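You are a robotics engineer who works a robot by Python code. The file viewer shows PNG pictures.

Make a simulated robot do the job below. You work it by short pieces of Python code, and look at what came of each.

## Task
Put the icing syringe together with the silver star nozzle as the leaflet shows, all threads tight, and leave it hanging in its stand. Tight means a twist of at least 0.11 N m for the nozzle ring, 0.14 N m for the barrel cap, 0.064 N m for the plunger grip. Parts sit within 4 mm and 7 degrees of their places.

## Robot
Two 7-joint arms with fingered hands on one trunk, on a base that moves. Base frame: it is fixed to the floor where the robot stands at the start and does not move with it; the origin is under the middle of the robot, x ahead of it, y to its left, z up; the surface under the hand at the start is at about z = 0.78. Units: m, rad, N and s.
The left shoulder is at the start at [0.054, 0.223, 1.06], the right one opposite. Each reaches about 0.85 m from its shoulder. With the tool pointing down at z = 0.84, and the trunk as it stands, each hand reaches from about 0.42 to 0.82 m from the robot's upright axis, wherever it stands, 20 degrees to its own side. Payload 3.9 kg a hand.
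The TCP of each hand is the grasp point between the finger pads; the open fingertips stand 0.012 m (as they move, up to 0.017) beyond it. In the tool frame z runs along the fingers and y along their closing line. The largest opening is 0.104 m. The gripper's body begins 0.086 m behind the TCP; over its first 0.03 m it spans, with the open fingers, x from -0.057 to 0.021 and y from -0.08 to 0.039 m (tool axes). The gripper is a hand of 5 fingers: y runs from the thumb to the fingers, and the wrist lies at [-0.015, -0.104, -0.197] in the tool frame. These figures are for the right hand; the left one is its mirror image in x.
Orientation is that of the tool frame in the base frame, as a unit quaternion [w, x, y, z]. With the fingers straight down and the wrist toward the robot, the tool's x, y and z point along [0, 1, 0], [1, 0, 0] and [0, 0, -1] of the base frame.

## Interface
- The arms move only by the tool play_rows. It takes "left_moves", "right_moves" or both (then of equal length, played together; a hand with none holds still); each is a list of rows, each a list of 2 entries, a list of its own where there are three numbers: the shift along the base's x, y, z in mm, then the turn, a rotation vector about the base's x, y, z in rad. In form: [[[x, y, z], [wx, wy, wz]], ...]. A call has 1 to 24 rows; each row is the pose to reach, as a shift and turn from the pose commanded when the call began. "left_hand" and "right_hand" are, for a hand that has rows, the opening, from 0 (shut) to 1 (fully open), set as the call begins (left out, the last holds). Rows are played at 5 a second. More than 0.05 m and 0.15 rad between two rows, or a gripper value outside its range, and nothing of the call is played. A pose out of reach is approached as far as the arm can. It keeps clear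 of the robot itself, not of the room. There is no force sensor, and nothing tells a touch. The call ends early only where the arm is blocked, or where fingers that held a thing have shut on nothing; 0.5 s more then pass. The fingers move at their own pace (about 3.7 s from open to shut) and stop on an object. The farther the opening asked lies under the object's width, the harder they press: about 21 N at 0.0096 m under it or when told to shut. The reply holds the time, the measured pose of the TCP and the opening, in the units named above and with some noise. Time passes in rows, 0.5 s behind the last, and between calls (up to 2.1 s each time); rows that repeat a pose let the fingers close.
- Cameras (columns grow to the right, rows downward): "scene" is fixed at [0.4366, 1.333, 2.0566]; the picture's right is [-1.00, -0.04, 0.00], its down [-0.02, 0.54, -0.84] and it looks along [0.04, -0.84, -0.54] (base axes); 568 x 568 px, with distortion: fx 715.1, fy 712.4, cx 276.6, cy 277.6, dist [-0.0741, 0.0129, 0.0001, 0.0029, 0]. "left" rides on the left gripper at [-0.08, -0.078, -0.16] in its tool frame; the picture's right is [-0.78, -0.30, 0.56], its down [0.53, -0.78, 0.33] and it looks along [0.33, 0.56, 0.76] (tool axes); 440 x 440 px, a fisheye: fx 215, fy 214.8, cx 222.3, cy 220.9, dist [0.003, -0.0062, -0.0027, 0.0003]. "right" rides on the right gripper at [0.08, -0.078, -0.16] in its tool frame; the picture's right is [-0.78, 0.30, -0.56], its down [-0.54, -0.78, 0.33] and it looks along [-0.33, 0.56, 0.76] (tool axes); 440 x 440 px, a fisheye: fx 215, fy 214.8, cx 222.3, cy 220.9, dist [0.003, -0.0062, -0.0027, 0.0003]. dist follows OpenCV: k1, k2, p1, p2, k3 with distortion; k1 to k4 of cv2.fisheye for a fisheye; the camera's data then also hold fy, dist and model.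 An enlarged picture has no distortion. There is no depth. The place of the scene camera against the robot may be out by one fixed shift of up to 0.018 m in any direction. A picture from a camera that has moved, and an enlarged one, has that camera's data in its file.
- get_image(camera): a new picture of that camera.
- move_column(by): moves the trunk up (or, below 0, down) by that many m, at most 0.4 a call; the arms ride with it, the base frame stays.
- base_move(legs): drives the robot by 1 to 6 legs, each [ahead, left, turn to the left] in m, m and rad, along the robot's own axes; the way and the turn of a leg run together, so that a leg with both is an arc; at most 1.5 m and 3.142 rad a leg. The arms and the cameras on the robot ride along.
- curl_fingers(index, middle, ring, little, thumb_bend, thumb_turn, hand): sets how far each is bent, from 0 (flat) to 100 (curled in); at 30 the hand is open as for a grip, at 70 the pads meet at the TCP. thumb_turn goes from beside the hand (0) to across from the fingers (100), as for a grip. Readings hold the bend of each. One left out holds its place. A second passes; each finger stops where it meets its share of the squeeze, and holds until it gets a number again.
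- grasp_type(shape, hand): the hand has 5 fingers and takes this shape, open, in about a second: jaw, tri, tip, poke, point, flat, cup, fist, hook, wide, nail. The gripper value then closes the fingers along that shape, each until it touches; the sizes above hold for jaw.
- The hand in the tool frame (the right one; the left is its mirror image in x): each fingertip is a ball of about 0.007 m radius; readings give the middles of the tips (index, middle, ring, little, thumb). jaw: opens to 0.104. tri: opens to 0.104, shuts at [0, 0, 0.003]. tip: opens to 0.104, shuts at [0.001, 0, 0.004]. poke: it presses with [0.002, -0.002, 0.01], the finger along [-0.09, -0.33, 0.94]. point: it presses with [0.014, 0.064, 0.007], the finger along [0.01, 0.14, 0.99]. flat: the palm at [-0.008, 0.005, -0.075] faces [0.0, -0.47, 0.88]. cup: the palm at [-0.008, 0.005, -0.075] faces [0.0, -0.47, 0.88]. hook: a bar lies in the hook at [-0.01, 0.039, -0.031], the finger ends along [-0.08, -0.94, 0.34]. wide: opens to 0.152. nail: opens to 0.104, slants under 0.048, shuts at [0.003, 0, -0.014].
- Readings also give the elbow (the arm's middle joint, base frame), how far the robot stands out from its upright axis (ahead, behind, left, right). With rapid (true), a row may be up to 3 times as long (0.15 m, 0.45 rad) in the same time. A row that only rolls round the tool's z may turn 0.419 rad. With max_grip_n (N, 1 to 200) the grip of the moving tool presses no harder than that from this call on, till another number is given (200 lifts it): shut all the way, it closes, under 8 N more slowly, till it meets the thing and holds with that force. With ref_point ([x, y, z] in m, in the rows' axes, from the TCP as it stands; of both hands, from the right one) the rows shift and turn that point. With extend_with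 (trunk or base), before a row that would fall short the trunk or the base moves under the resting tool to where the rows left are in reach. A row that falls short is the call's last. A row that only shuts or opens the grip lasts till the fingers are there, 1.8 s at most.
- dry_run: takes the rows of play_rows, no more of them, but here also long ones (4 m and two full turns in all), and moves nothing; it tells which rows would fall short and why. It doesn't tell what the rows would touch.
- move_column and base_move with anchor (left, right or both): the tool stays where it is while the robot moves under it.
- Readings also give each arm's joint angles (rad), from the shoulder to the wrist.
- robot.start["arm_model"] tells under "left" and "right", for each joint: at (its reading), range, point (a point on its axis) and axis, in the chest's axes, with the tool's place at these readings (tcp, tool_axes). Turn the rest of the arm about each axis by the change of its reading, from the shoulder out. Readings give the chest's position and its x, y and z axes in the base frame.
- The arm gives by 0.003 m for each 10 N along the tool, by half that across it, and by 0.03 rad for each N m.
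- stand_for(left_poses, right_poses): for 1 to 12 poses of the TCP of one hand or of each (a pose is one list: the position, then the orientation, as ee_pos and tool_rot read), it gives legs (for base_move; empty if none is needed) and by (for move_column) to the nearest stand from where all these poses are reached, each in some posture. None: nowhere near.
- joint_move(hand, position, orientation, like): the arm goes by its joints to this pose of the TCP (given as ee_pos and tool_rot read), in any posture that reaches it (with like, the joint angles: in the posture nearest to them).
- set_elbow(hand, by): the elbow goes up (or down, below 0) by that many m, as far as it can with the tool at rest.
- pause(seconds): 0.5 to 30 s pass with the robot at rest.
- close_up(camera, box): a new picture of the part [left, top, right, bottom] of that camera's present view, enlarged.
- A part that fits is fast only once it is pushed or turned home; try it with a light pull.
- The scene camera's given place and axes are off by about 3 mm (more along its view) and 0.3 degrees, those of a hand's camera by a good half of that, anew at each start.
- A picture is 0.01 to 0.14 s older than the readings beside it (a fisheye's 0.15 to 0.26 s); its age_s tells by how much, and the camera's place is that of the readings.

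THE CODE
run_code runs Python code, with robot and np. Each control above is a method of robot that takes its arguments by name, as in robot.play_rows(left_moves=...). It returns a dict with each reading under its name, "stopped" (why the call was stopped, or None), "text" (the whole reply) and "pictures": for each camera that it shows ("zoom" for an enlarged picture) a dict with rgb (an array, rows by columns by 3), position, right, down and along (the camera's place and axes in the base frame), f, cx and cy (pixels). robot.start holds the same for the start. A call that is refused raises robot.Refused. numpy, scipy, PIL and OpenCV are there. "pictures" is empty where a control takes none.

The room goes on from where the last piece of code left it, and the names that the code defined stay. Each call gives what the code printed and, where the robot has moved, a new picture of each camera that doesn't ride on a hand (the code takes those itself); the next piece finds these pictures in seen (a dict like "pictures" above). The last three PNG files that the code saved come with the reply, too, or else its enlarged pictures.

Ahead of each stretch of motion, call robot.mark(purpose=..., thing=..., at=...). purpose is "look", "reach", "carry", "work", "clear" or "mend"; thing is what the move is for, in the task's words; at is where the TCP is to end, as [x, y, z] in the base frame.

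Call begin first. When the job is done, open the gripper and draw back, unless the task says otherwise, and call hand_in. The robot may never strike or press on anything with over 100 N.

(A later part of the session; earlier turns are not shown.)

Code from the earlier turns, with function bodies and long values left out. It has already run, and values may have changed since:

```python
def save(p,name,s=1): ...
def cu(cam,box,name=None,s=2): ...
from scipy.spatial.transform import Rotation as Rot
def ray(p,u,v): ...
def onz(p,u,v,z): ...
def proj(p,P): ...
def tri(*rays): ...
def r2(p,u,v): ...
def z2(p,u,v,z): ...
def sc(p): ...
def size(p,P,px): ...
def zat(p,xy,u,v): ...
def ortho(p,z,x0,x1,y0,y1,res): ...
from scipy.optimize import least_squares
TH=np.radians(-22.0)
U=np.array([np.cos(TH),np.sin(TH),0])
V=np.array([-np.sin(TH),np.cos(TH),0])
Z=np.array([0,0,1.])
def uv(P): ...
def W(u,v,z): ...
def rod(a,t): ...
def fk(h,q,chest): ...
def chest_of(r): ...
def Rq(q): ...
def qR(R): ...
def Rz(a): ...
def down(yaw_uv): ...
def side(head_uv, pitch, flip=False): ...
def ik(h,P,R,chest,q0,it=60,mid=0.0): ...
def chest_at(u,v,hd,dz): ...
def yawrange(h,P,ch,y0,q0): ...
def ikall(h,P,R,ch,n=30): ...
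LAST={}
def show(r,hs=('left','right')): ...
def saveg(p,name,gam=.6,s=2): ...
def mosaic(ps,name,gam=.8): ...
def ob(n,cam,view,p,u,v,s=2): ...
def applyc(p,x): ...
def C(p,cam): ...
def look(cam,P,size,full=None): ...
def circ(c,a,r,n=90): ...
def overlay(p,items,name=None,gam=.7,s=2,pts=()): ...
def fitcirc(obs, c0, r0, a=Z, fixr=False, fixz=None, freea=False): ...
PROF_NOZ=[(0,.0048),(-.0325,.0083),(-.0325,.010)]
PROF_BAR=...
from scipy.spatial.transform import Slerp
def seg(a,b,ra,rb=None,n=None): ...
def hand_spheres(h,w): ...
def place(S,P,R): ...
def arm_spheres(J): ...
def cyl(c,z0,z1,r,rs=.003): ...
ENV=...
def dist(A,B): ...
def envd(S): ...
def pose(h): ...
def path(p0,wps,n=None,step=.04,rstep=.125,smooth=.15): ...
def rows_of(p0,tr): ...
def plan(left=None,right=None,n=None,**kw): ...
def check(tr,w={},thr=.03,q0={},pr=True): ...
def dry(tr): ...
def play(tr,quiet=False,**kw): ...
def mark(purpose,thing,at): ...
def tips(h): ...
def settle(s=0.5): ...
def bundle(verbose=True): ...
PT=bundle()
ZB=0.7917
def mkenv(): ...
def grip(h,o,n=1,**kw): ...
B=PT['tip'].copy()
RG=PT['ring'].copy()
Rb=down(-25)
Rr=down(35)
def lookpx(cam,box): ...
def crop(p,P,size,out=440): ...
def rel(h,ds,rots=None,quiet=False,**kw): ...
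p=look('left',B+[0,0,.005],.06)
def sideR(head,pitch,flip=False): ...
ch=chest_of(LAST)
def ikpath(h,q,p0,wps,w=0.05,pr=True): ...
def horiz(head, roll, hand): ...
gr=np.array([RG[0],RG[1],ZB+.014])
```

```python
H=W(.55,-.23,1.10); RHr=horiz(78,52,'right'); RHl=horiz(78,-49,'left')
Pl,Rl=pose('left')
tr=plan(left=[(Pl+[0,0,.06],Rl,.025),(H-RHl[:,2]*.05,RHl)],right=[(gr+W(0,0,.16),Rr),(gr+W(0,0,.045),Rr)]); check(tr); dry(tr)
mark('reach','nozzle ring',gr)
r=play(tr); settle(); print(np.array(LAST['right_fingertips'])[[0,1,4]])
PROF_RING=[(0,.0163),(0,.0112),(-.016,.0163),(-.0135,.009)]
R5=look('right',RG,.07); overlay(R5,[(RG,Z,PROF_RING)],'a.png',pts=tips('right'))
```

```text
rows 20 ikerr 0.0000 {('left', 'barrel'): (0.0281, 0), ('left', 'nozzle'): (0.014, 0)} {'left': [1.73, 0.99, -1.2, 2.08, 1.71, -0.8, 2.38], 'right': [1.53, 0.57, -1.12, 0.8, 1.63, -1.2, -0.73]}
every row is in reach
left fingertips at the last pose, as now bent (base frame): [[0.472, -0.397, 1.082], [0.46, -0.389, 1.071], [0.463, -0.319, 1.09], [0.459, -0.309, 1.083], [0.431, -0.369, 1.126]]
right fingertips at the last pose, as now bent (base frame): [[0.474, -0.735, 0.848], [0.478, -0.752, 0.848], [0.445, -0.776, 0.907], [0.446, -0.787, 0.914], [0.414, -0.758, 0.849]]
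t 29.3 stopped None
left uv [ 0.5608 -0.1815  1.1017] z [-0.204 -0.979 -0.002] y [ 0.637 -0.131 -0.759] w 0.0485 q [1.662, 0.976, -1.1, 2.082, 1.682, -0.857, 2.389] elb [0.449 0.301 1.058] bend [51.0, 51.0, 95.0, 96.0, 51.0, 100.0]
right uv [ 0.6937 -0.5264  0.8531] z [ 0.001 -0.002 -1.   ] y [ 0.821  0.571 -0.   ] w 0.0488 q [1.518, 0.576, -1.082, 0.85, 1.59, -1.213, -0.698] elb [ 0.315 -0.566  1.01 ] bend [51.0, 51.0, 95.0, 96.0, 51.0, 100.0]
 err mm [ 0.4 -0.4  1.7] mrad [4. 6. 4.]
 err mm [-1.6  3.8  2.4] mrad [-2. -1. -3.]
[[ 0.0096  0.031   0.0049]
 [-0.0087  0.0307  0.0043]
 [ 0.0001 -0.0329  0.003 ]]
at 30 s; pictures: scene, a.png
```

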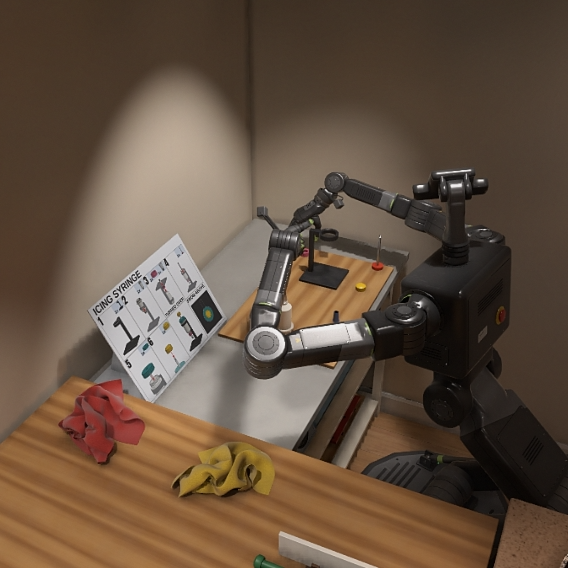

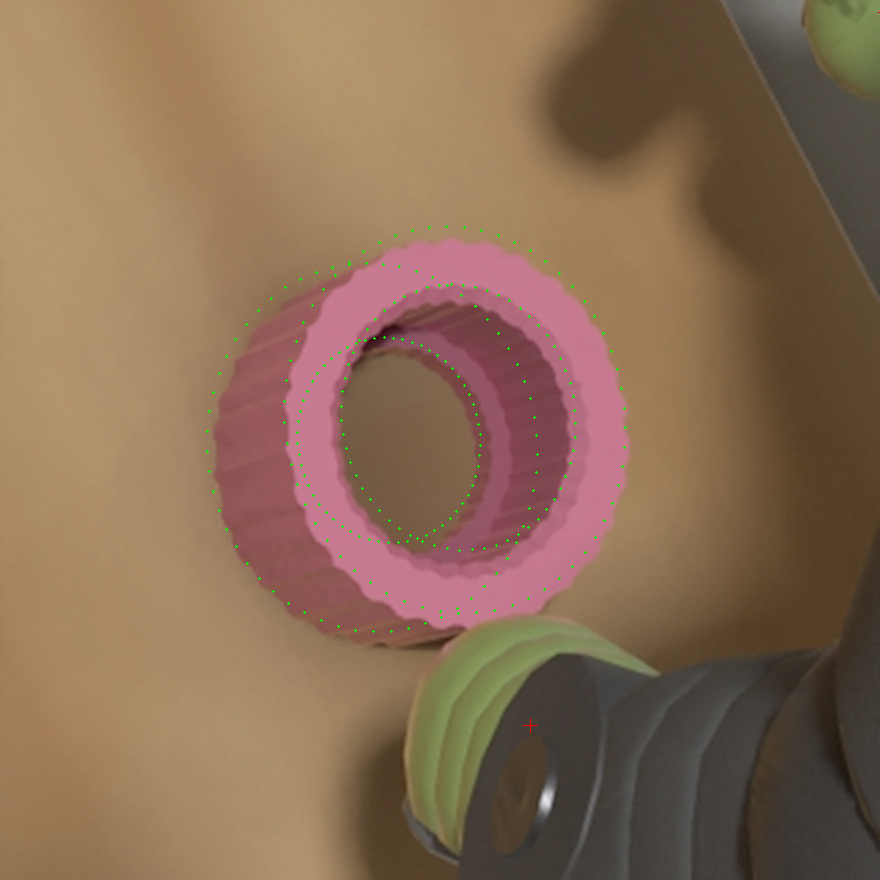

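```python
ob('ring','right','R5',R5['raw'],458,434)
c=z2(R5,458,434,.8077); print(uv(c))
gr=np.array([c[0],c[1],.8058])+Rr[:,1]*.0003
r=play(plan(right=[(gr+[0,0,.02],Rr,.02),(gr,Rr,.012)]))
p=look('right',RG,.08); overlay(p,[(c,Z,PROF_RING)],'a.png',pts=tips('right'))
e=gr-pose('right')[0]
if np.abs(e).max()<.0016:
    grip('right',0,max_grip_n=10); settle()
    p=look('right',RG,.08); overlay(p,[(c,Z,PROF_RING)],'b.png',pts=tips('right')); R6=p
```

```text
[ 0.6944 -0.5315  0.8077]
t 31.1 stopped None
right uv [ 0.6964 -0.5324  0.8044] z [-0.002  0.009 -1.   ] y [0.816 0.578 0.004] w 0.0491 q [1.463, 0.543, -1.101, 0.747, 1.635, -1.148, -0.808] elb [ 0.32  -0.555  0.994] bend [51.0, 51.0, 95.0, 96.0, 51.0, 100.0]
 err mm [ 1.7 -1.1 -1.4] mrad [9. 2. 6.]
at 31 s; pictures: scene, a.png
```

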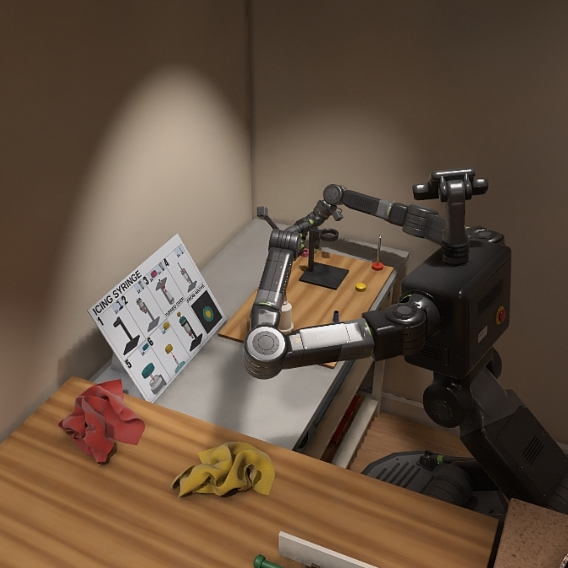

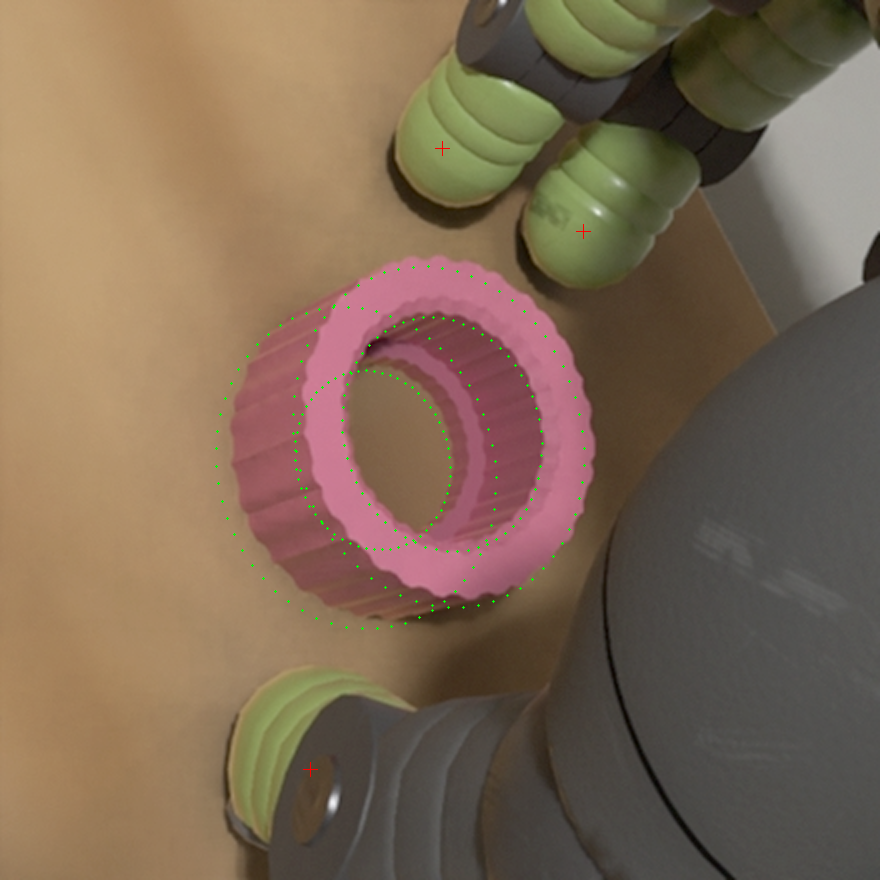

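```python
rel('right',[(-1.2,.9,.8)]*6,right_hand=0,max_grip_n=10); settle(); print(np.array(LAST['right_fingertips'])[[0,1,4]],LAST['right_grip_width'])
p=look('right',RG,.08); overlay(p,[(c,Z,PROF_RING)],'b.png',pts=tips('right')); R6=p
```

```text
t 32.9 stopped None
right uv [ 0.6959 -0.5324  0.8047] z [-0.004  0.007 -1.   ] y [0.816 0.578 0.001] w 0.0255 q [1.463, 0.55, -1.103, 0.766, 1.632, -1.15, -0.794] elb [ 0.315 -0.56   0.994] bend [61.0, 61.0, 98.0, 99.0, 59.0, 100.0]
[[ 0.009   0.0177  0.0043]
 [-0.0093  0.0197  0.0039]
 [ 0.0004 -0.0219  0.0025]] 0.0255
at 33 s; pictures: scene, b.png
```

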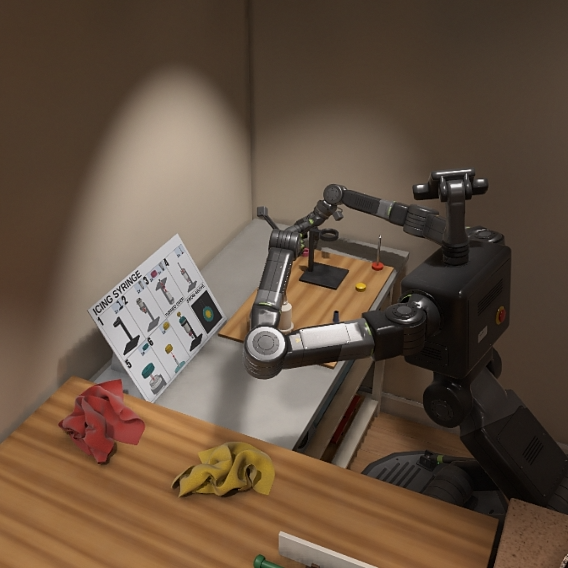

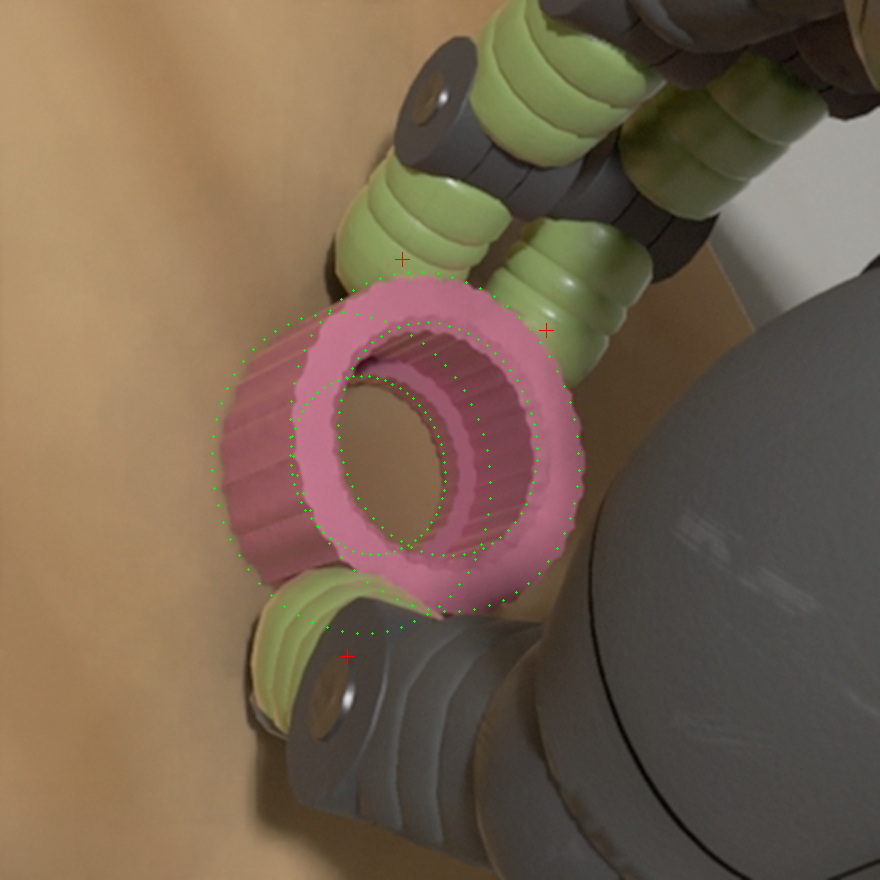

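```python
Pr,Rr_=pose('right'); ring_in_R=((c-[0,0,.0075]-Pr)@Rr_, Z@Rr_); print(ring_in_R)
def mix(Ra,Rb,t): return Slerp([0,1],Rot.from_matrix([Ra,Rb]))(t).as_matrix()
tr=plan(right=[(Pr+[0,0,.03],Rr,.02),(Pr+W(-.005,0,.19),Rr),(W(.62,-.42,1.10),mix(Rr,RHr,.35)),(H-RHr[:,2]*.03,mix(Rr,RHr,.92)),(H,RHr,.02)]); check(tr); dry(tr);
```

```text
(array([ 0.0016, -0.0007,  0.0045]), array([ 0.0084,  0.001 , -1.    ]))
rows 22 ikerr 0.0000 {('right', 'table'): (0.0165, 0)} {'right': [0.74, 0.38, -0.37, 1.96, 1.93, -0.49, -0.13]}
every row is in reach
right fingertips at the last pose, as now bent (base frame): [[0.428, -0.418, 1.121], [0.44, -0.426, 1.11], [0.399, -0.48, 1.08], [0.403, -0.489, 1.072], [0.413, -0.409, 1.084]]
at 33 s; pictures: scene
```

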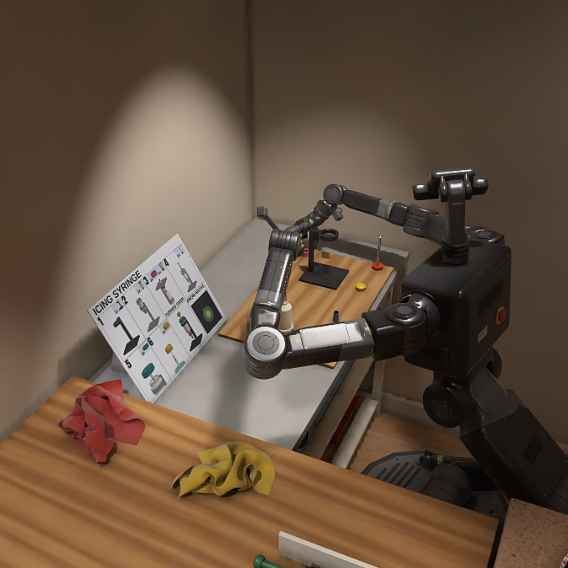

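```python
mark('carry','nozzle ring',H)
r=play(tr); settle(); print(np.array(LAST['right_fingertips'])[[0,1,4]],LAST['right_grip_width'])
PROF_RC=[(.0075,.0162),(.0075,.0122),(-.0075,.0162),(-.0075,.009)]
Pr,Rr_=pose('right'); rc=Pr+Rr_@ring_in_R[0]; ra=Rr_@ring_in_R[1]
R7=look('right',rc,.09); overlay(R7,[(rc,ra,PROF_RC)],'a.png',pts=np.vstack([tips('right'),tips('left')]))
L7=look('left',rc,.09); overlay(L7,[(rc,ra,PROF_RC)],'b.png',pts=np.vstack([tips('right'),tips('left')]))
S7=look('scene',rc,.15); overlay(S7,[(rc,ra,PROF_RC)],'c.png',pts=np.vstack([tips('right'),tips('left')]))
```

```text
t 38.5 stopped None
right uv [ 0.5517 -0.2305  1.0998] z [0.217 0.976 0.001] y [ 0.6   -0.134  0.788] w 0.0255 q [0.81, 0.508, -0.515, 1.967, 2.178, -0.33, -0.314] elb [ 0.235 -0.531  0.843] bend [61.0, 61.0, 100.0, 100.0, 59.0, 100.0]
 err mm [ 1.7 -0.5 -0.2] mrad [  0.  -1. -10.]
[[ 0.009   0.0177  0.0043]
 [-0.0093  0.0197  0.0039]
 [ 0.0004 -0.0219  0.0025]] 0.0255
at 39 s; pictures: scene, a.png, b.png, c.png
```

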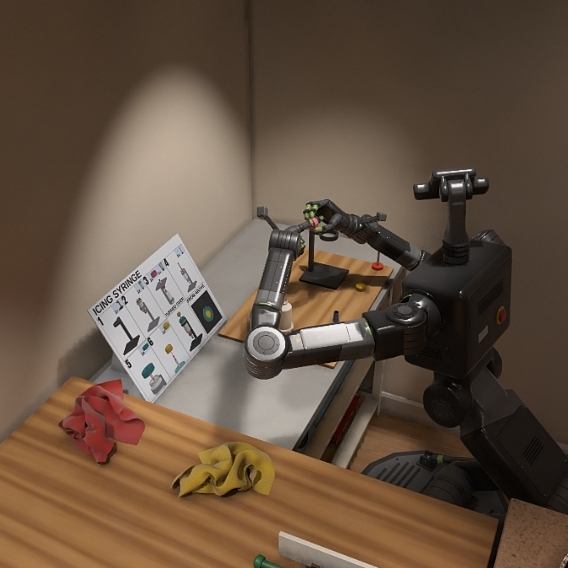

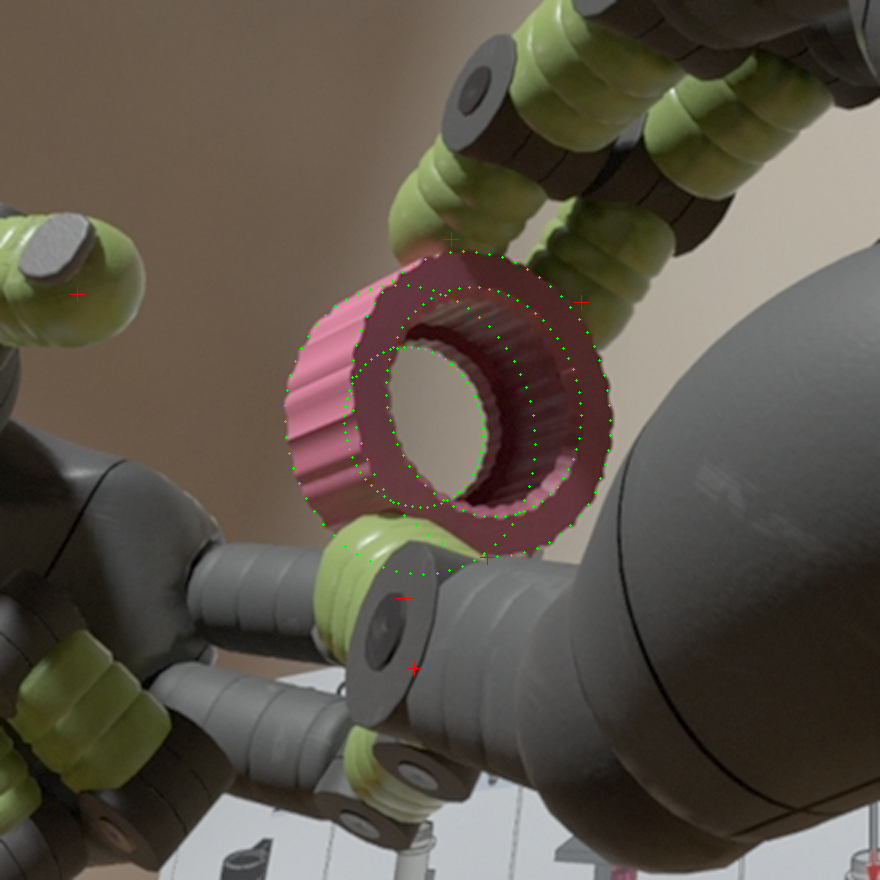

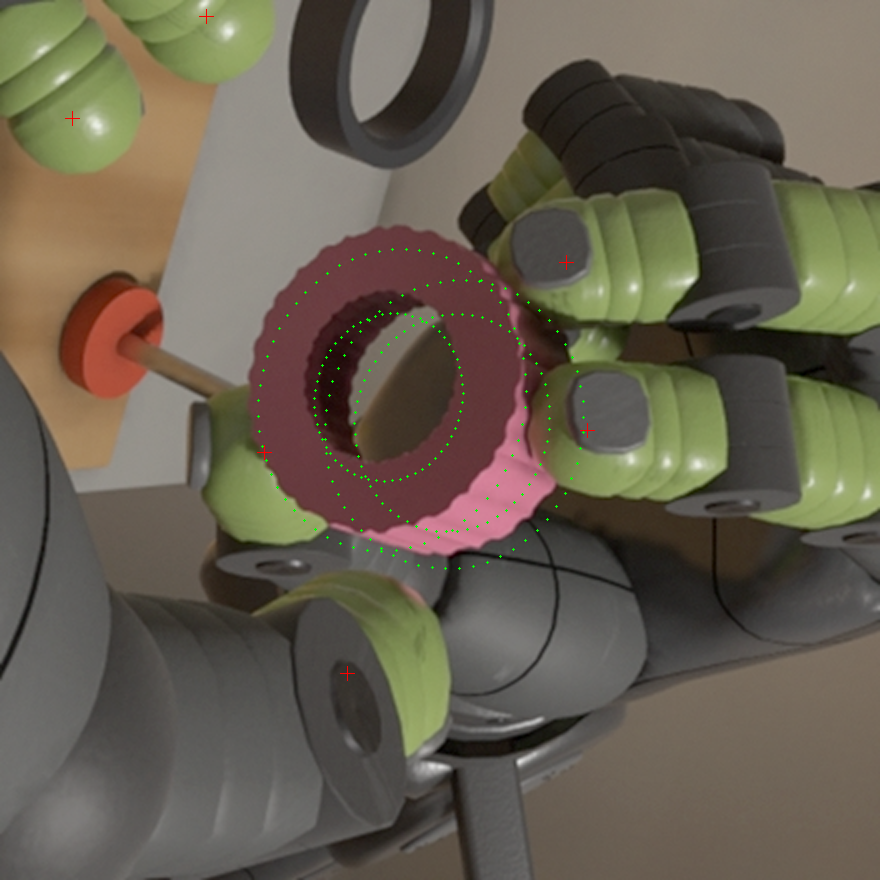

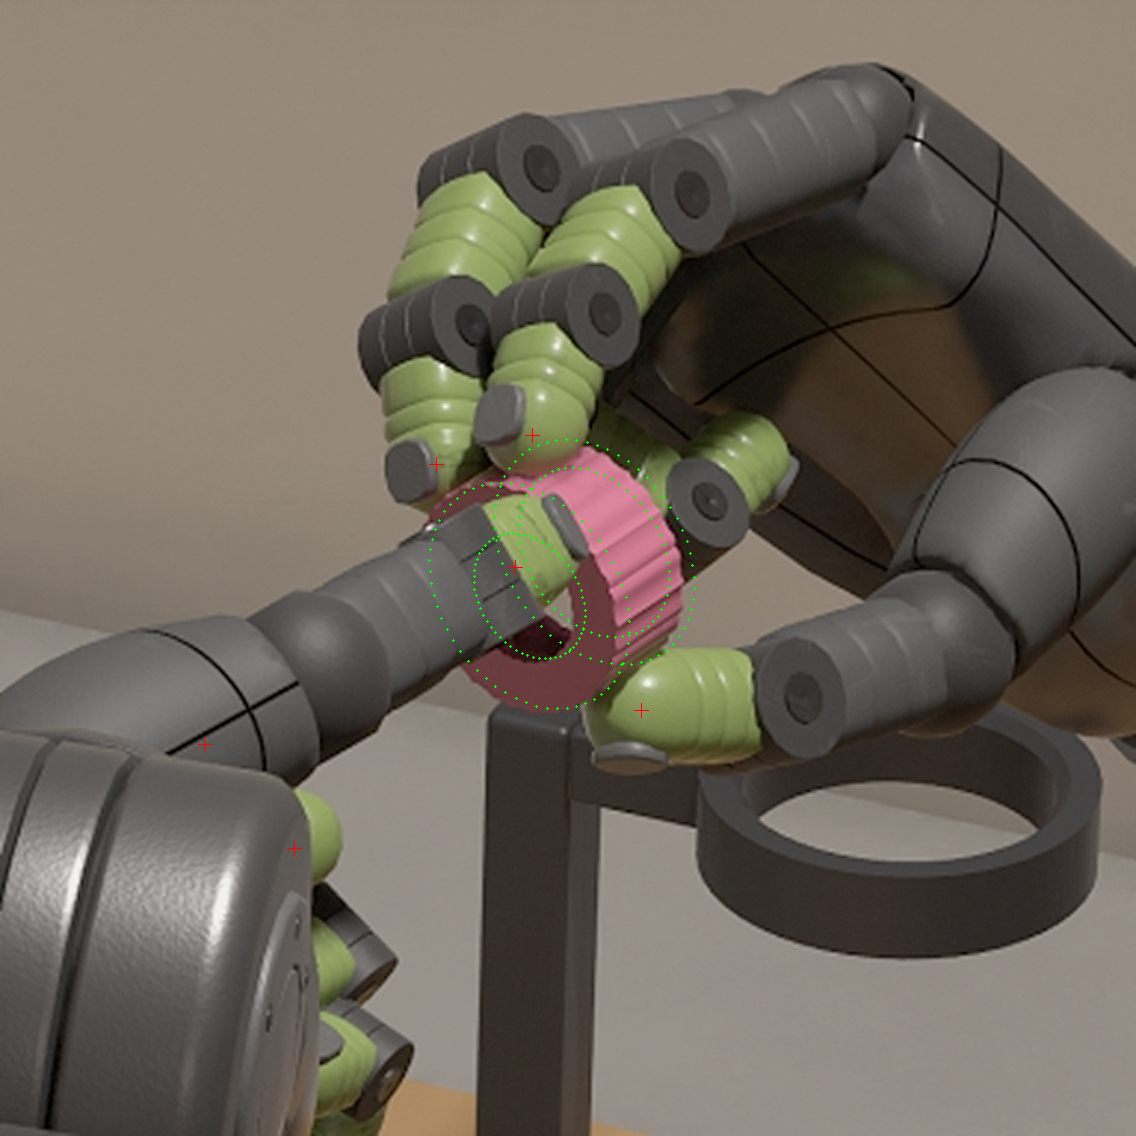

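```python
def fitbody(obs,c0,a0,sa=0.1,sp=0.02,pr=True):
    # obs: (pic, h, r, [(u,v)..]); circles at height h along the axis, known radius
    a0=np.array(a0,float); a0/=np.linalg.norm(a0); e=np.cross(a0,[1,0,0] if abs(a0[0])<.9 else [0,1,0]); e/=np.linalg.norm(e); f=np.cross(a0,e); c0=np.array(c0,float)
    sp=np.broadcast_to(sp,3)
    def un(x): a=a0+x[3]*e+x[4]*f; return c0+x[0]*e+x[1]*f+x[2]*a0,a/np.linalg.norm(a)
    def res(x):
        c,a=un(x); r=[]
        for p,h,rad,L in obs:
            Q=(proj(p,circ(c+h*a,a,rad,720))+.5)*2-.5; cc=Q.mean(0)
            for u,v in L:
                d=np.hypot(Q[:,0]-u,Q[:,1]-v); i=d.argmin(); t=Q[(i+1)%720]-Q[i-1]; n=np.array([t[1],-t[0]])/np.linalg.norm(t)
                if n@(Q[i]-cc)<0: n=-n
                r.append((np.array([u,v])-Q[i])@n/2)
        return np.r_[r,x[:3]/sp,x[3:]/sa]
    s=least_squares(res,np.zeros(5),x_scale=[1e-3]*3+[1e-2]*2,diff_step=None); c,a=un(s.x)
    if pr: print('c',uv(c),'a',uv(a).round(3),'rms px %.1f'%(2*np.sqrt(np.mean(s.fun[:-5]**2))),'mean %.1f'%(2*np.mean(s.fun[:-5])))
    return c,a
oR=[(R7,.0075,.0162,[(612,420),(590,340),(545,285),(470,251),(400,285),(362,345),(354,410),(372,480),(500,557),(560,535),(600,480)]),(R7,-.0075,.0162,[(285,420),(297,355),(330,312),(305,500)])]
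oL=[(L7,-.0075,.0162,[(400,226),(320,258),(262,335),(248,400),(265,475),(320,523),(380,532),(450,502),(505,440),(525,365),(510,290),(460,240)]),(L7,.0075,.0162,[(440,555),(500,537),(552,488)])]
print('pred',uv(rc),uv(ra))
cr_,ar_=fitbody(oR,rc,ra); cl_,al_=fitbody(oL,rc,ra); cb,ab=fitbody(oR+oL,rc,ra)
print((cb-Pr)@Rr_,ab@Rr_)
```

```text
pred [ 0.5498 -0.2247  1.0996] [-0.2213 -0.9752  0.0056]
c [ 0.5504 -0.2242  1.0995] a [-0.221 -0.975 -0.036] rms px 2.0 mean -0.0
c [ 0.5524 -0.22    1.1009] a [-0.281 -0.96   0.008] rms px 2.8 mean 0.1
c [ 0.5519 -0.2226  1.0995] a [-0.246 -0.969 -0.011] rms px 3.5 mean 1.3
[0.0002 0.0002 0.007 ] [ 0.0178 -0.0276 -0.9995]
at 39 s; pictures: none, as the robot has not moved
```

```python
o=L7['position']; d=cl_-o; ci=o+d*((Pr+Rr_[:,2]*.0058-o)@Rr_[:,2])/(d@Rr_[:,2]); print(uv(ci),uv(cr_))
def align(R,a_from,a_to):
    ax=np.cross(a_from,a_to); s=np.linalg.norm(ax); return R if s<1e-9 else rod(ax/s,np.arctan2(s,np.dot(a_from,a_to)))@R
cc=(ci+cr_+cb)/3; aa=(ab+ra)/np.linalg.norm(ab+ra)
Pl,Rl=pose('left'); Rt=align(Rl,Rl[:,2],aa); Pt=cc-Rt[:,2]*.005+Rt[:,1]*.0005
tr=plan(left=[(Pt-Rt[:,2]*.022,Rt,.015),(Pt,Rt,.01)]); check(tr)
mark('reach','nozzle ring',Pt)
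play(tr); settle()
R8=look('right',cc,.09); overlay(R8,[(cc,aa,PROF_RC)],'a.png',pts=np.vstack([tips('right'),tips('left')]))
L8=look('left',cc,.09); overlay(L8,[(cc,aa,PROF_RC)],'b.png',pts=np.vstack([tips('right'),tips('left')]))
```

```text
[ 0.5515 -0.2238  1.0987] [ 0.5504 -0.2242  1.0995]
rows 5 ikerr 0.0000 {'LR': (0.0104, 4)} {'left': [1.68, 0.86, -1.15, 2.05, 1.59, -0.84, 2.46]}
t 40.4 stopped None
left uv [ 0.552  -0.2197  1.0988] z [-0.239 -0.971 -0.001] y [ 0.631 -0.155 -0.76 ] w 0.0485 q [1.667, 0.86, -1.131, 2.053, 1.602, -0.85, 2.452] elb [0.471 0.268 1.06 ] bend [51.0, 51.0, 95.0, 96.0, 51.0, 100.0]
 err mm [-0.7 -1.  -0.1] mrad [-1.  4. -5.]
at 41 s; pictures: scene, a.png, b.png
```

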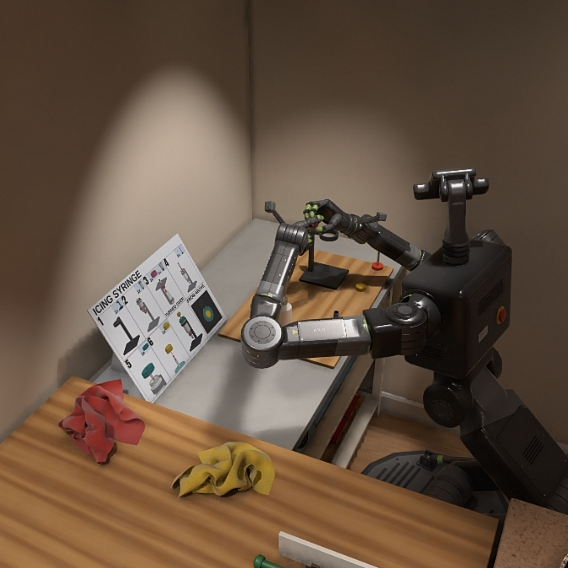

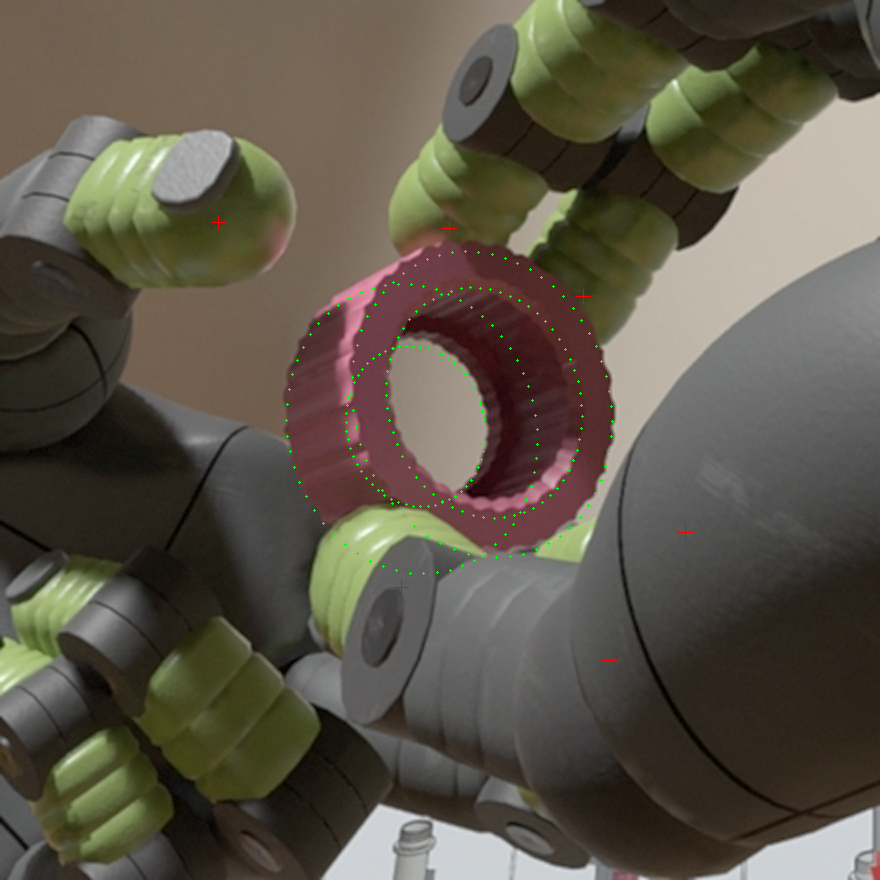

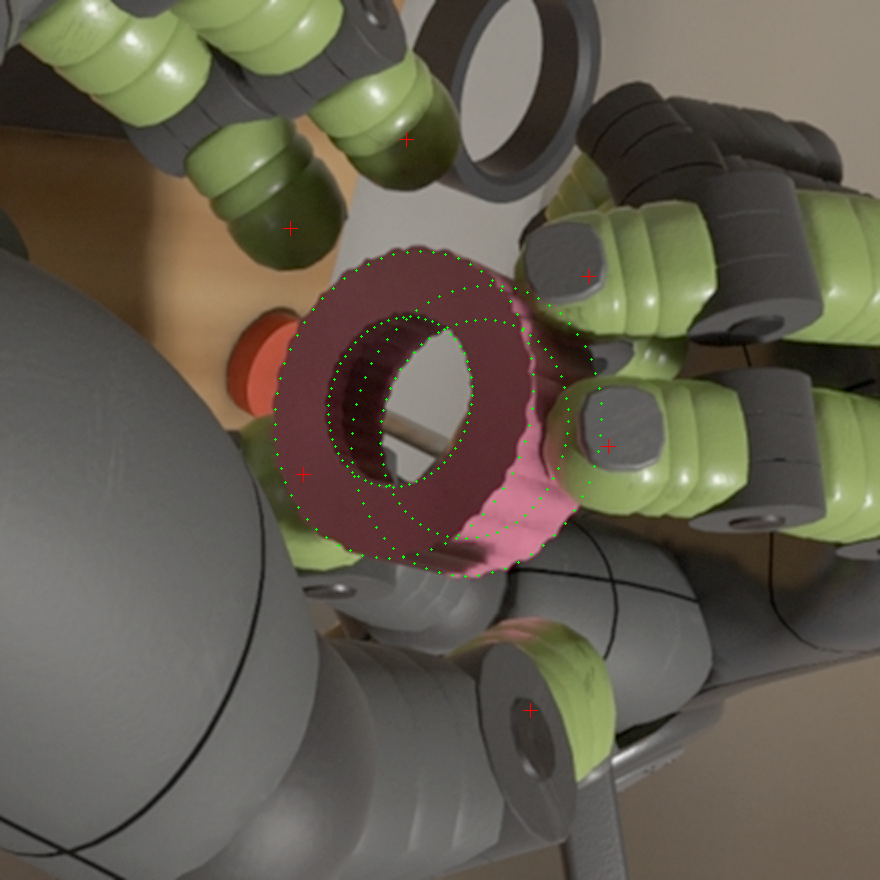

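```python
Pl,Rl=pose('left'); print((cc-Pl)@Rl)
r=grip('left',0,max_grip_n=10)
assert 0.02<r['left_grip_width']<0.031
mark('clear','nozzle ring',H-RHr[:,2]*.05)
r=grip('right',0.5); settle(); print(np.array(LAST['left_fingertips'])[[0,1,4]],LAST['left_grip_width'])
R8=look('right',cc,.09); overlay(R8,[(cc,aa,PROF_RC)],'a.png',pts=np.vstack([tips('right'),tips('left')]))
L8=look('left',cc,.09); overlay(L8,[(cc,aa,PROF_RC)],'b.png',pts=np.vstack([tips('right'),tips('left')]))
```

```text
[-0.0005 -0.0002  0.0041]
t 42.7 stopped None
left uv [ 0.5521 -0.2195  1.0988] z [-0.239 -0.971 -0.001] y [ 0.631 -0.155 -0.76 ] w 0.0246 q [1.667, 0.86, -1.131, 2.053, 1.602, -0.85, 2.452] elb [0.471 0.27  1.06 ] bend [61.0, 62.0, 99.0, 100.0, 59.0, 100.0]
[[-0.0088, 0.0195, 0.0041], [0.0089, 0.0172, 0.0045], [0.0004, -0.0219, 0.0032]]
t 44.4 stopped None
right uv [ 0.5504 -0.2297  1.0993] z [0.217 0.976 0.001] y [ 0.6   -0.134  0.788] w 0.0515 q [0.812, 0.51, -0.517, 1.969, 2.178, -0.328, -0.312] elb [ 0.235 -0.531  0.843] bend [50.0, 50.0, 95.0, 97.0, 50.0, 100.0]
[[0.0089, 0.0332, 0.0035], [-0.0085, 0.0328, 0.0044], [0.0008, -0.0336, 0.0027]]
[[-0.009   0.0179  0.0039]
 [ 0.0089  0.0172  0.0045]
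 [ 0.0004 -0.0219  0.0032]] 0.0244
at 45 s; pictures: scene, a.png, b.png
```

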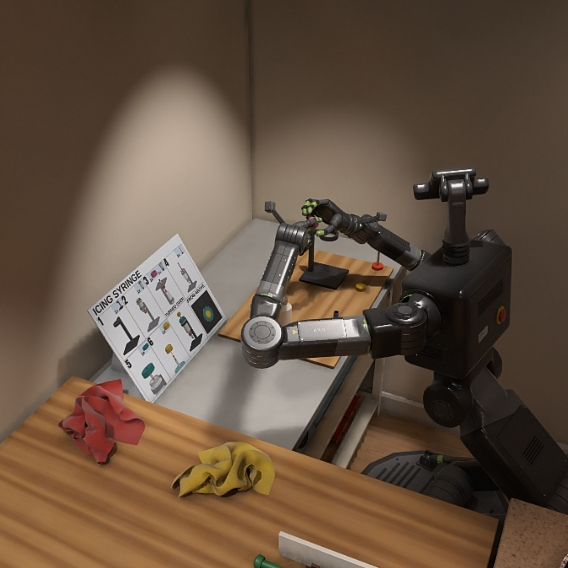

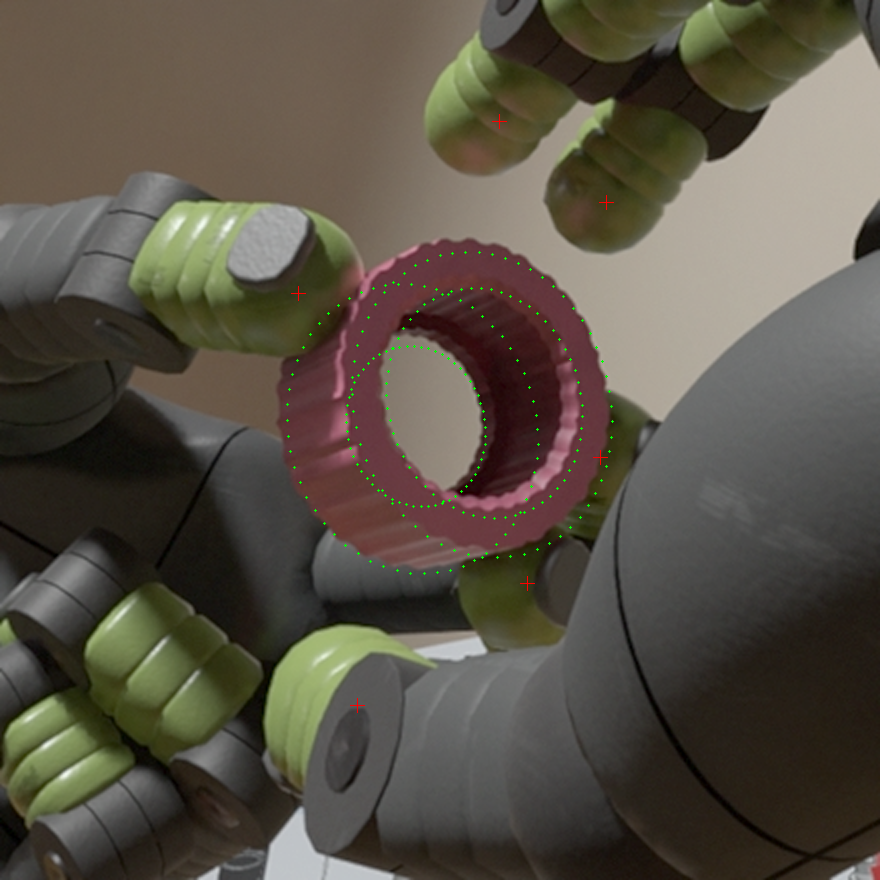

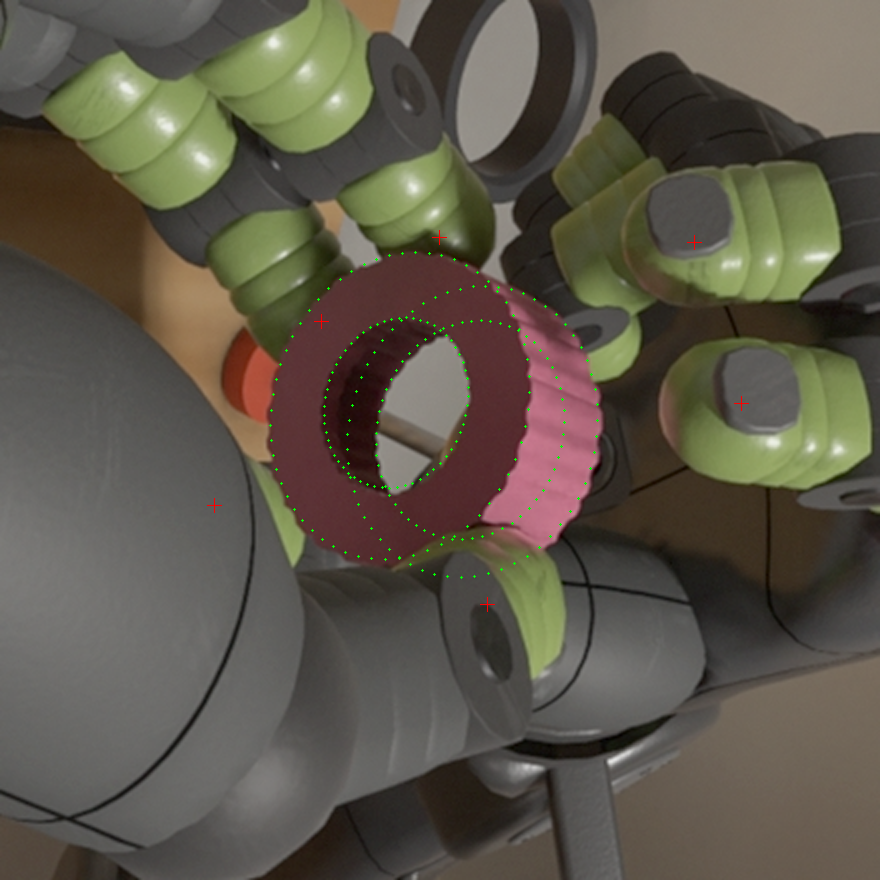

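```python
def envd(S):
    d={k:dist(S,B) for k,B in ENV.items()}; Q=S[:,:3]@np.stack([U,V,Z],1)
    def box(a,b): return float((np.where((a<0)&(b<0),np.maximum(a,b),np.hypot(np.maximum(a,0),np.maximum(b,0)))-S[:,3]).min())
    d['table']=box(.38-Q[:,0],Q[:,2]-ZB); d['counter']=box(.36-Q[:,1],Q[:,2]-.93)
    d['wall']=float((Q[:,1]-S[:,3]).min()+.765); d['back']=float(.98-(Q[:,0]+S[:,3]).max())
    a=np.array([.766,.79]);b=np.array([.905,1.052]); t=np.clip((Q[:,[0,2]]-a)@(b-a)/((b-a)@(b-a)),0,1)
    d['leaflet']=float((np.hypot(np.linalg.norm(Q[:,[0,2]]-a-np.outer(t,b-a),axis=1),Q[:,1]-np.clip(Q[:,1],-.1,.32))-S[:,3]).min())
    return d
# axis aa points to the ring's open (thread) side
oR=[(R8,.0075,.0162,[(607,400),(585,325),(540,270),(465,239),(395,270),(355,335),(347,400),(365,470),(420,530),(490,550),(555,522),(595,465)]),(R8,-.0075,.0162,[(278,420),(300,500),(350,555),(420,572)])]
oL=[(L8,-.0075,.0162,[(415,252),(340,280),(290,340),(268,430),(285,505),(330,552),(470,535),(515,465),(532,390),(518,320),(480,272)]),(L8,.0075,.0162,[(602,420),(585,350),(585,500),(550,545)])]
c1,a1=fitbody(oR,cc,aa); c2,a2=fitbody(oL,cc,aa); c3,a3=fitbody(oR+oL,cc,aa)
Pl,Rl=pose('left')
for c_,a_ in ((c1,a1),(c2,a2),(c3,a3)): print((c_-Pl)@Rl,a_@Rl)
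B=W(.5857,-.1088,.9075)
Rs=sideR(80,25); Ps=np.array([B[0],B[1],.846])-Rs[:,2]*.003
Pr,Rr_=pose('right'); Rt=down(30)
tr=plan(right=[(Pr-Rr_[:,2]*.04,Rr_,.02),(Ps-Rs[:,2]*.09+[0,0,.04],Rs),(Ps-Rs[:,2]*.05,Rs,.025)],
        left=[(Pl,Rl),(Pl-Rl[:,2]*.02,Rl,.008),(B+[0,0,.12],Rt),(B+[0,0,.075],Rt,.025)])
check(tr,{'right':.075}); dry(tr);
```

```text
c [ 0.5482 -0.2255  1.1   ] a [-0.201 -0.979 -0.017] rms px 3.0 mean 0.0
c [ 0.5519 -0.2201  1.1019] a [-0.234 -0.972  0.002] rms px 1.1 mean 0.0
c [ 0.5512 -0.2227  1.1001] a [-0.23  -0.973 -0.01 ] rms px 3.3 mean 1.9
[ 0.0008 -0.0025  0.0067] [-0.0186  0.0376  0.9991]
[-0.0021 -0.0024  0.0006] [-0.0058  0.0009  1.    ]
[-0.0009 -0.0011  0.0033] [-0.0005  0.0127  0.9999]
rows 20 ikerr 0.0000 {'LR': (0.0254, 0)} {'left': [2.37, 0.42, -1.95, 1.9, 1.55, -1.66, 2.11], 'right': [0.76, 0.44, -0.8, 1.98, 0.72, -0.79, 1.38]}
every row is in reach
left fingertips at the last pose, as now bent (base frame): [[0.521, -0.328, 0.978], [0.519, -0.31, 0.978], [0.494, -0.297, 1.047], [0.491, -0.286, 1.052], [0.481, -0.324, 0.979]]
right fingertips at the last pose, as now bent (base frame): [[0.506, -0.371, 0.876], [0.503, -0.378, 0.86], [0.437, -0.408, 0.87], [0.43, -0.417, 0.863], [0.447, -0.34, 0.869]]
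at 45 s; pictures: scene
```

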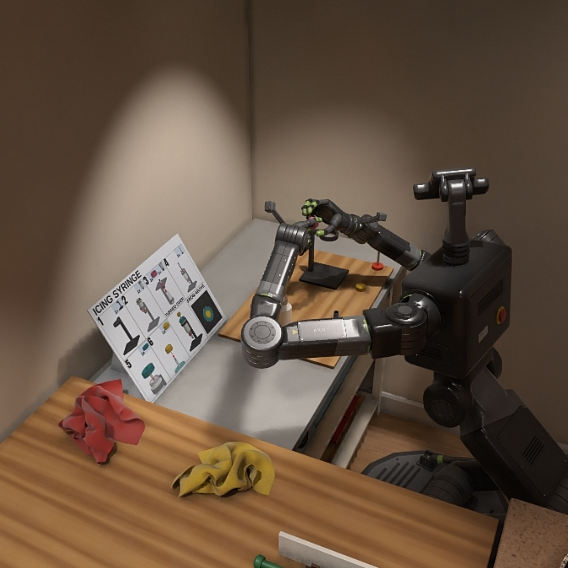

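```python
mark('carry','nozzle ring',B+[0,0,.075])
play(tr,right_hand=0.72); settle()
Pl,Rl=pose('left'); rc=Pl+Rl@np.array([-.0005,-.0005,.004]); PROF_RC=[(.0075,.0165),(.0075,.0124),(-.0075,.0165),(-.0075,.0092)]
it=[(B+[0,0,.0285],Z,PROF_NOZ),(B,Z,PROF_BAR[3:]),(rc,Rl[:,2],PROF_RC)]
R9=look('right',B-[0,0,.03],.16); overlay(R9,it,'a.png',pts=tips('right'))
L9=look('left',B+[0,0,.02],.11); overlay(L9,it,'b.png')
```

```text
t 49.4 stopped None
left uv [ 0.5858 -0.1085  0.9803] z [ 0.006  0.004 -1.   ] y [0.866 0.499 0.007] w 0.0236 q [2.314, 0.445, -1.871, 1.909, 1.508, -1.728, 2.114] elb [0.471 0.151 1.223] bend [61.0, 62.0, 100.0, 100.0, 59.0, 100.0]
right uv [ 0.5744 -0.1556  0.8694] z [ 0.156  0.892 -0.424] y [ 0.985 -0.173 -0.002] w 0.0743 q [1.923, 0.503, -2.229, 1.998, 2.716, 0.511, 0.314] elb [ 0.331 -0.549  1.108] bend [41.0, 41.0, 95.0, 96.0, 42.0, 99.0]
 err mm [ 0.1  0.3 -2.2] mrad [ 4. -6. -1.]
 err mm [-2.9  0.5  1. ] mrad [-1.  2.  1.]
at 50 s; pictures: scene, a.png, b.png
```

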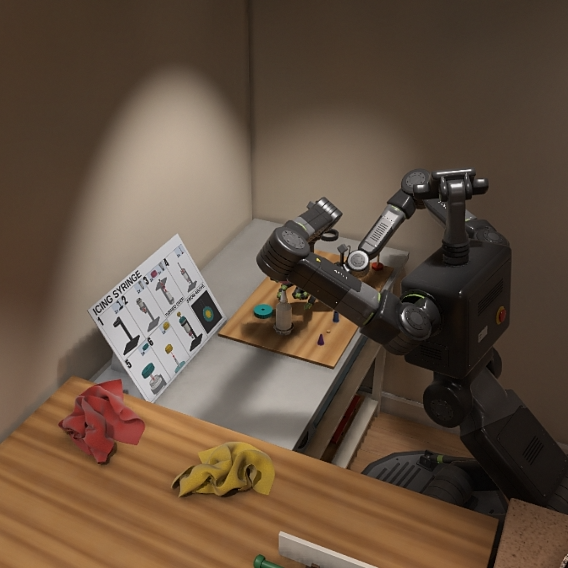

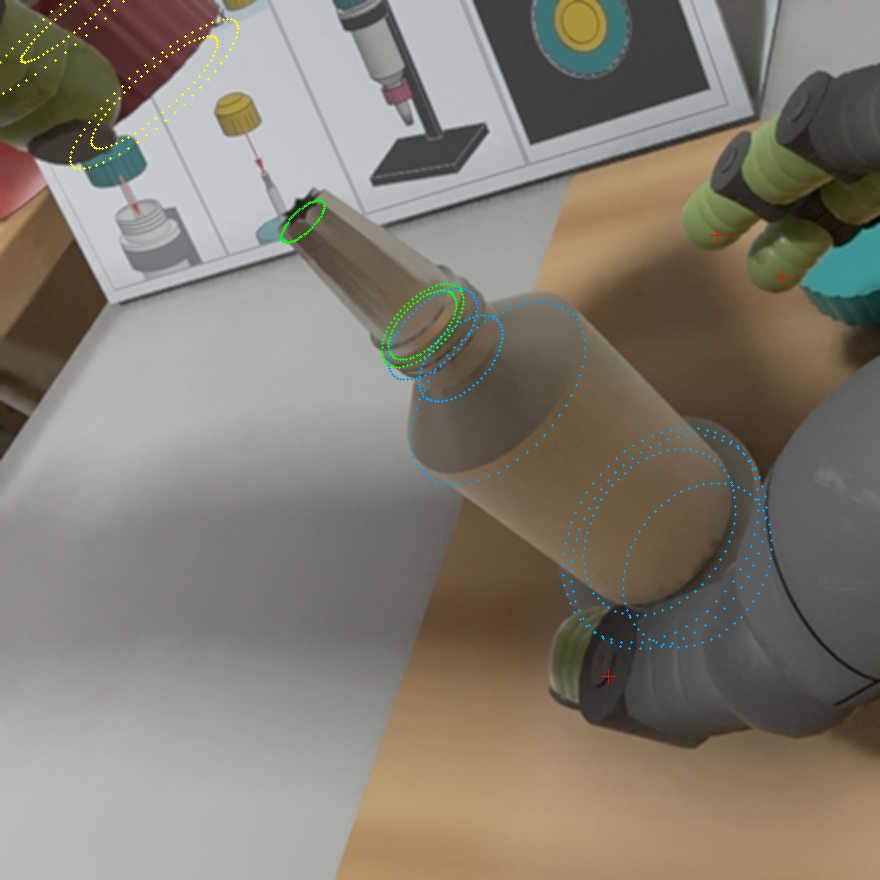

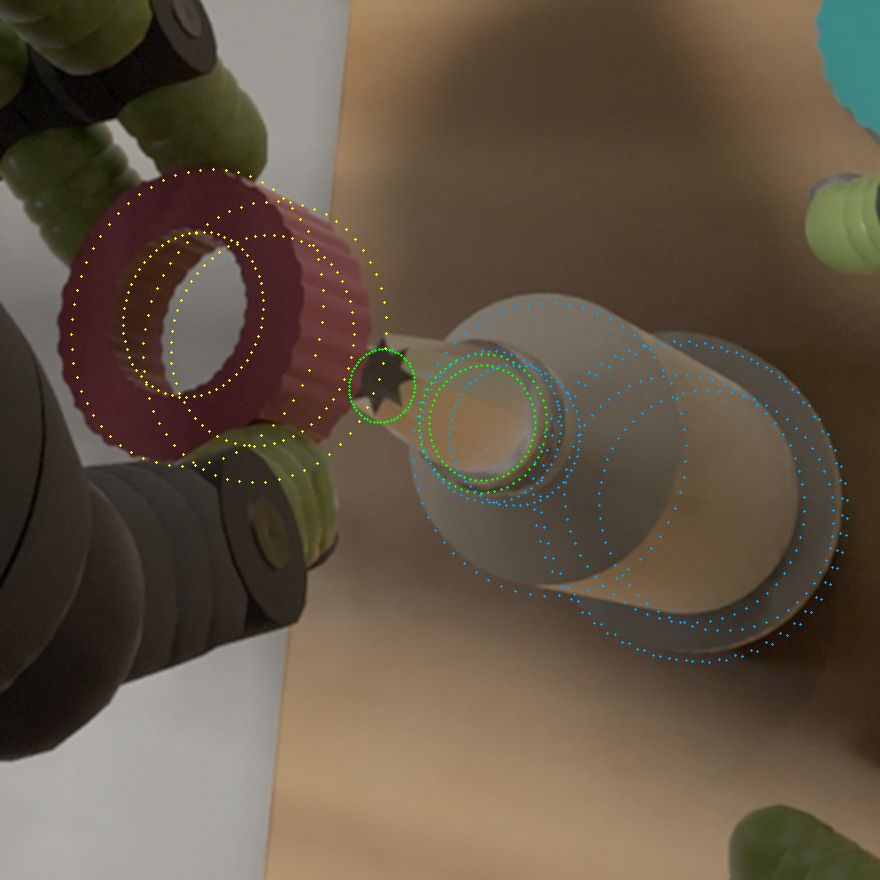

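```python
print(np.array(LAST['left_fingertips'])[[0,1,4]],LAST['left_grip_width'])
NT=B+[0,0,.0285]
R9n=look('right',NT,.03); L9n=look('left',NT,.03); S9n=look('scene',NT,.12)
R9c=look('right',PT['c2'],.05); L9c=look('left',PT['cap'],.08); L9c2=look('left',PT['c2'],.06); L9p=look('left',PT['pur'],.06); L9g=look('left',PT['peg'],.06); L9c1=look('left',PT['c1'],.06)
mosaic([R9n,L9n,S9n,R9c,L9c,L9c2,L9p,L9g,L9c1],'a.png',gam=.6)
L9r=look('left',rc,.06); overlay(L9r,[],'b.png',gam=.55)
R9r=look('right',rc,.06); overlay(R9r,[],'c.png',gam=.55)
```

```text
[[-0.009   0.0179  0.0039]
 [ 0.0089  0.0172  0.0045]
 [ 0.0004 -0.0219  0.0032]] 0.0236
at 50 s; pictures: a.png, b.png, c.png
```

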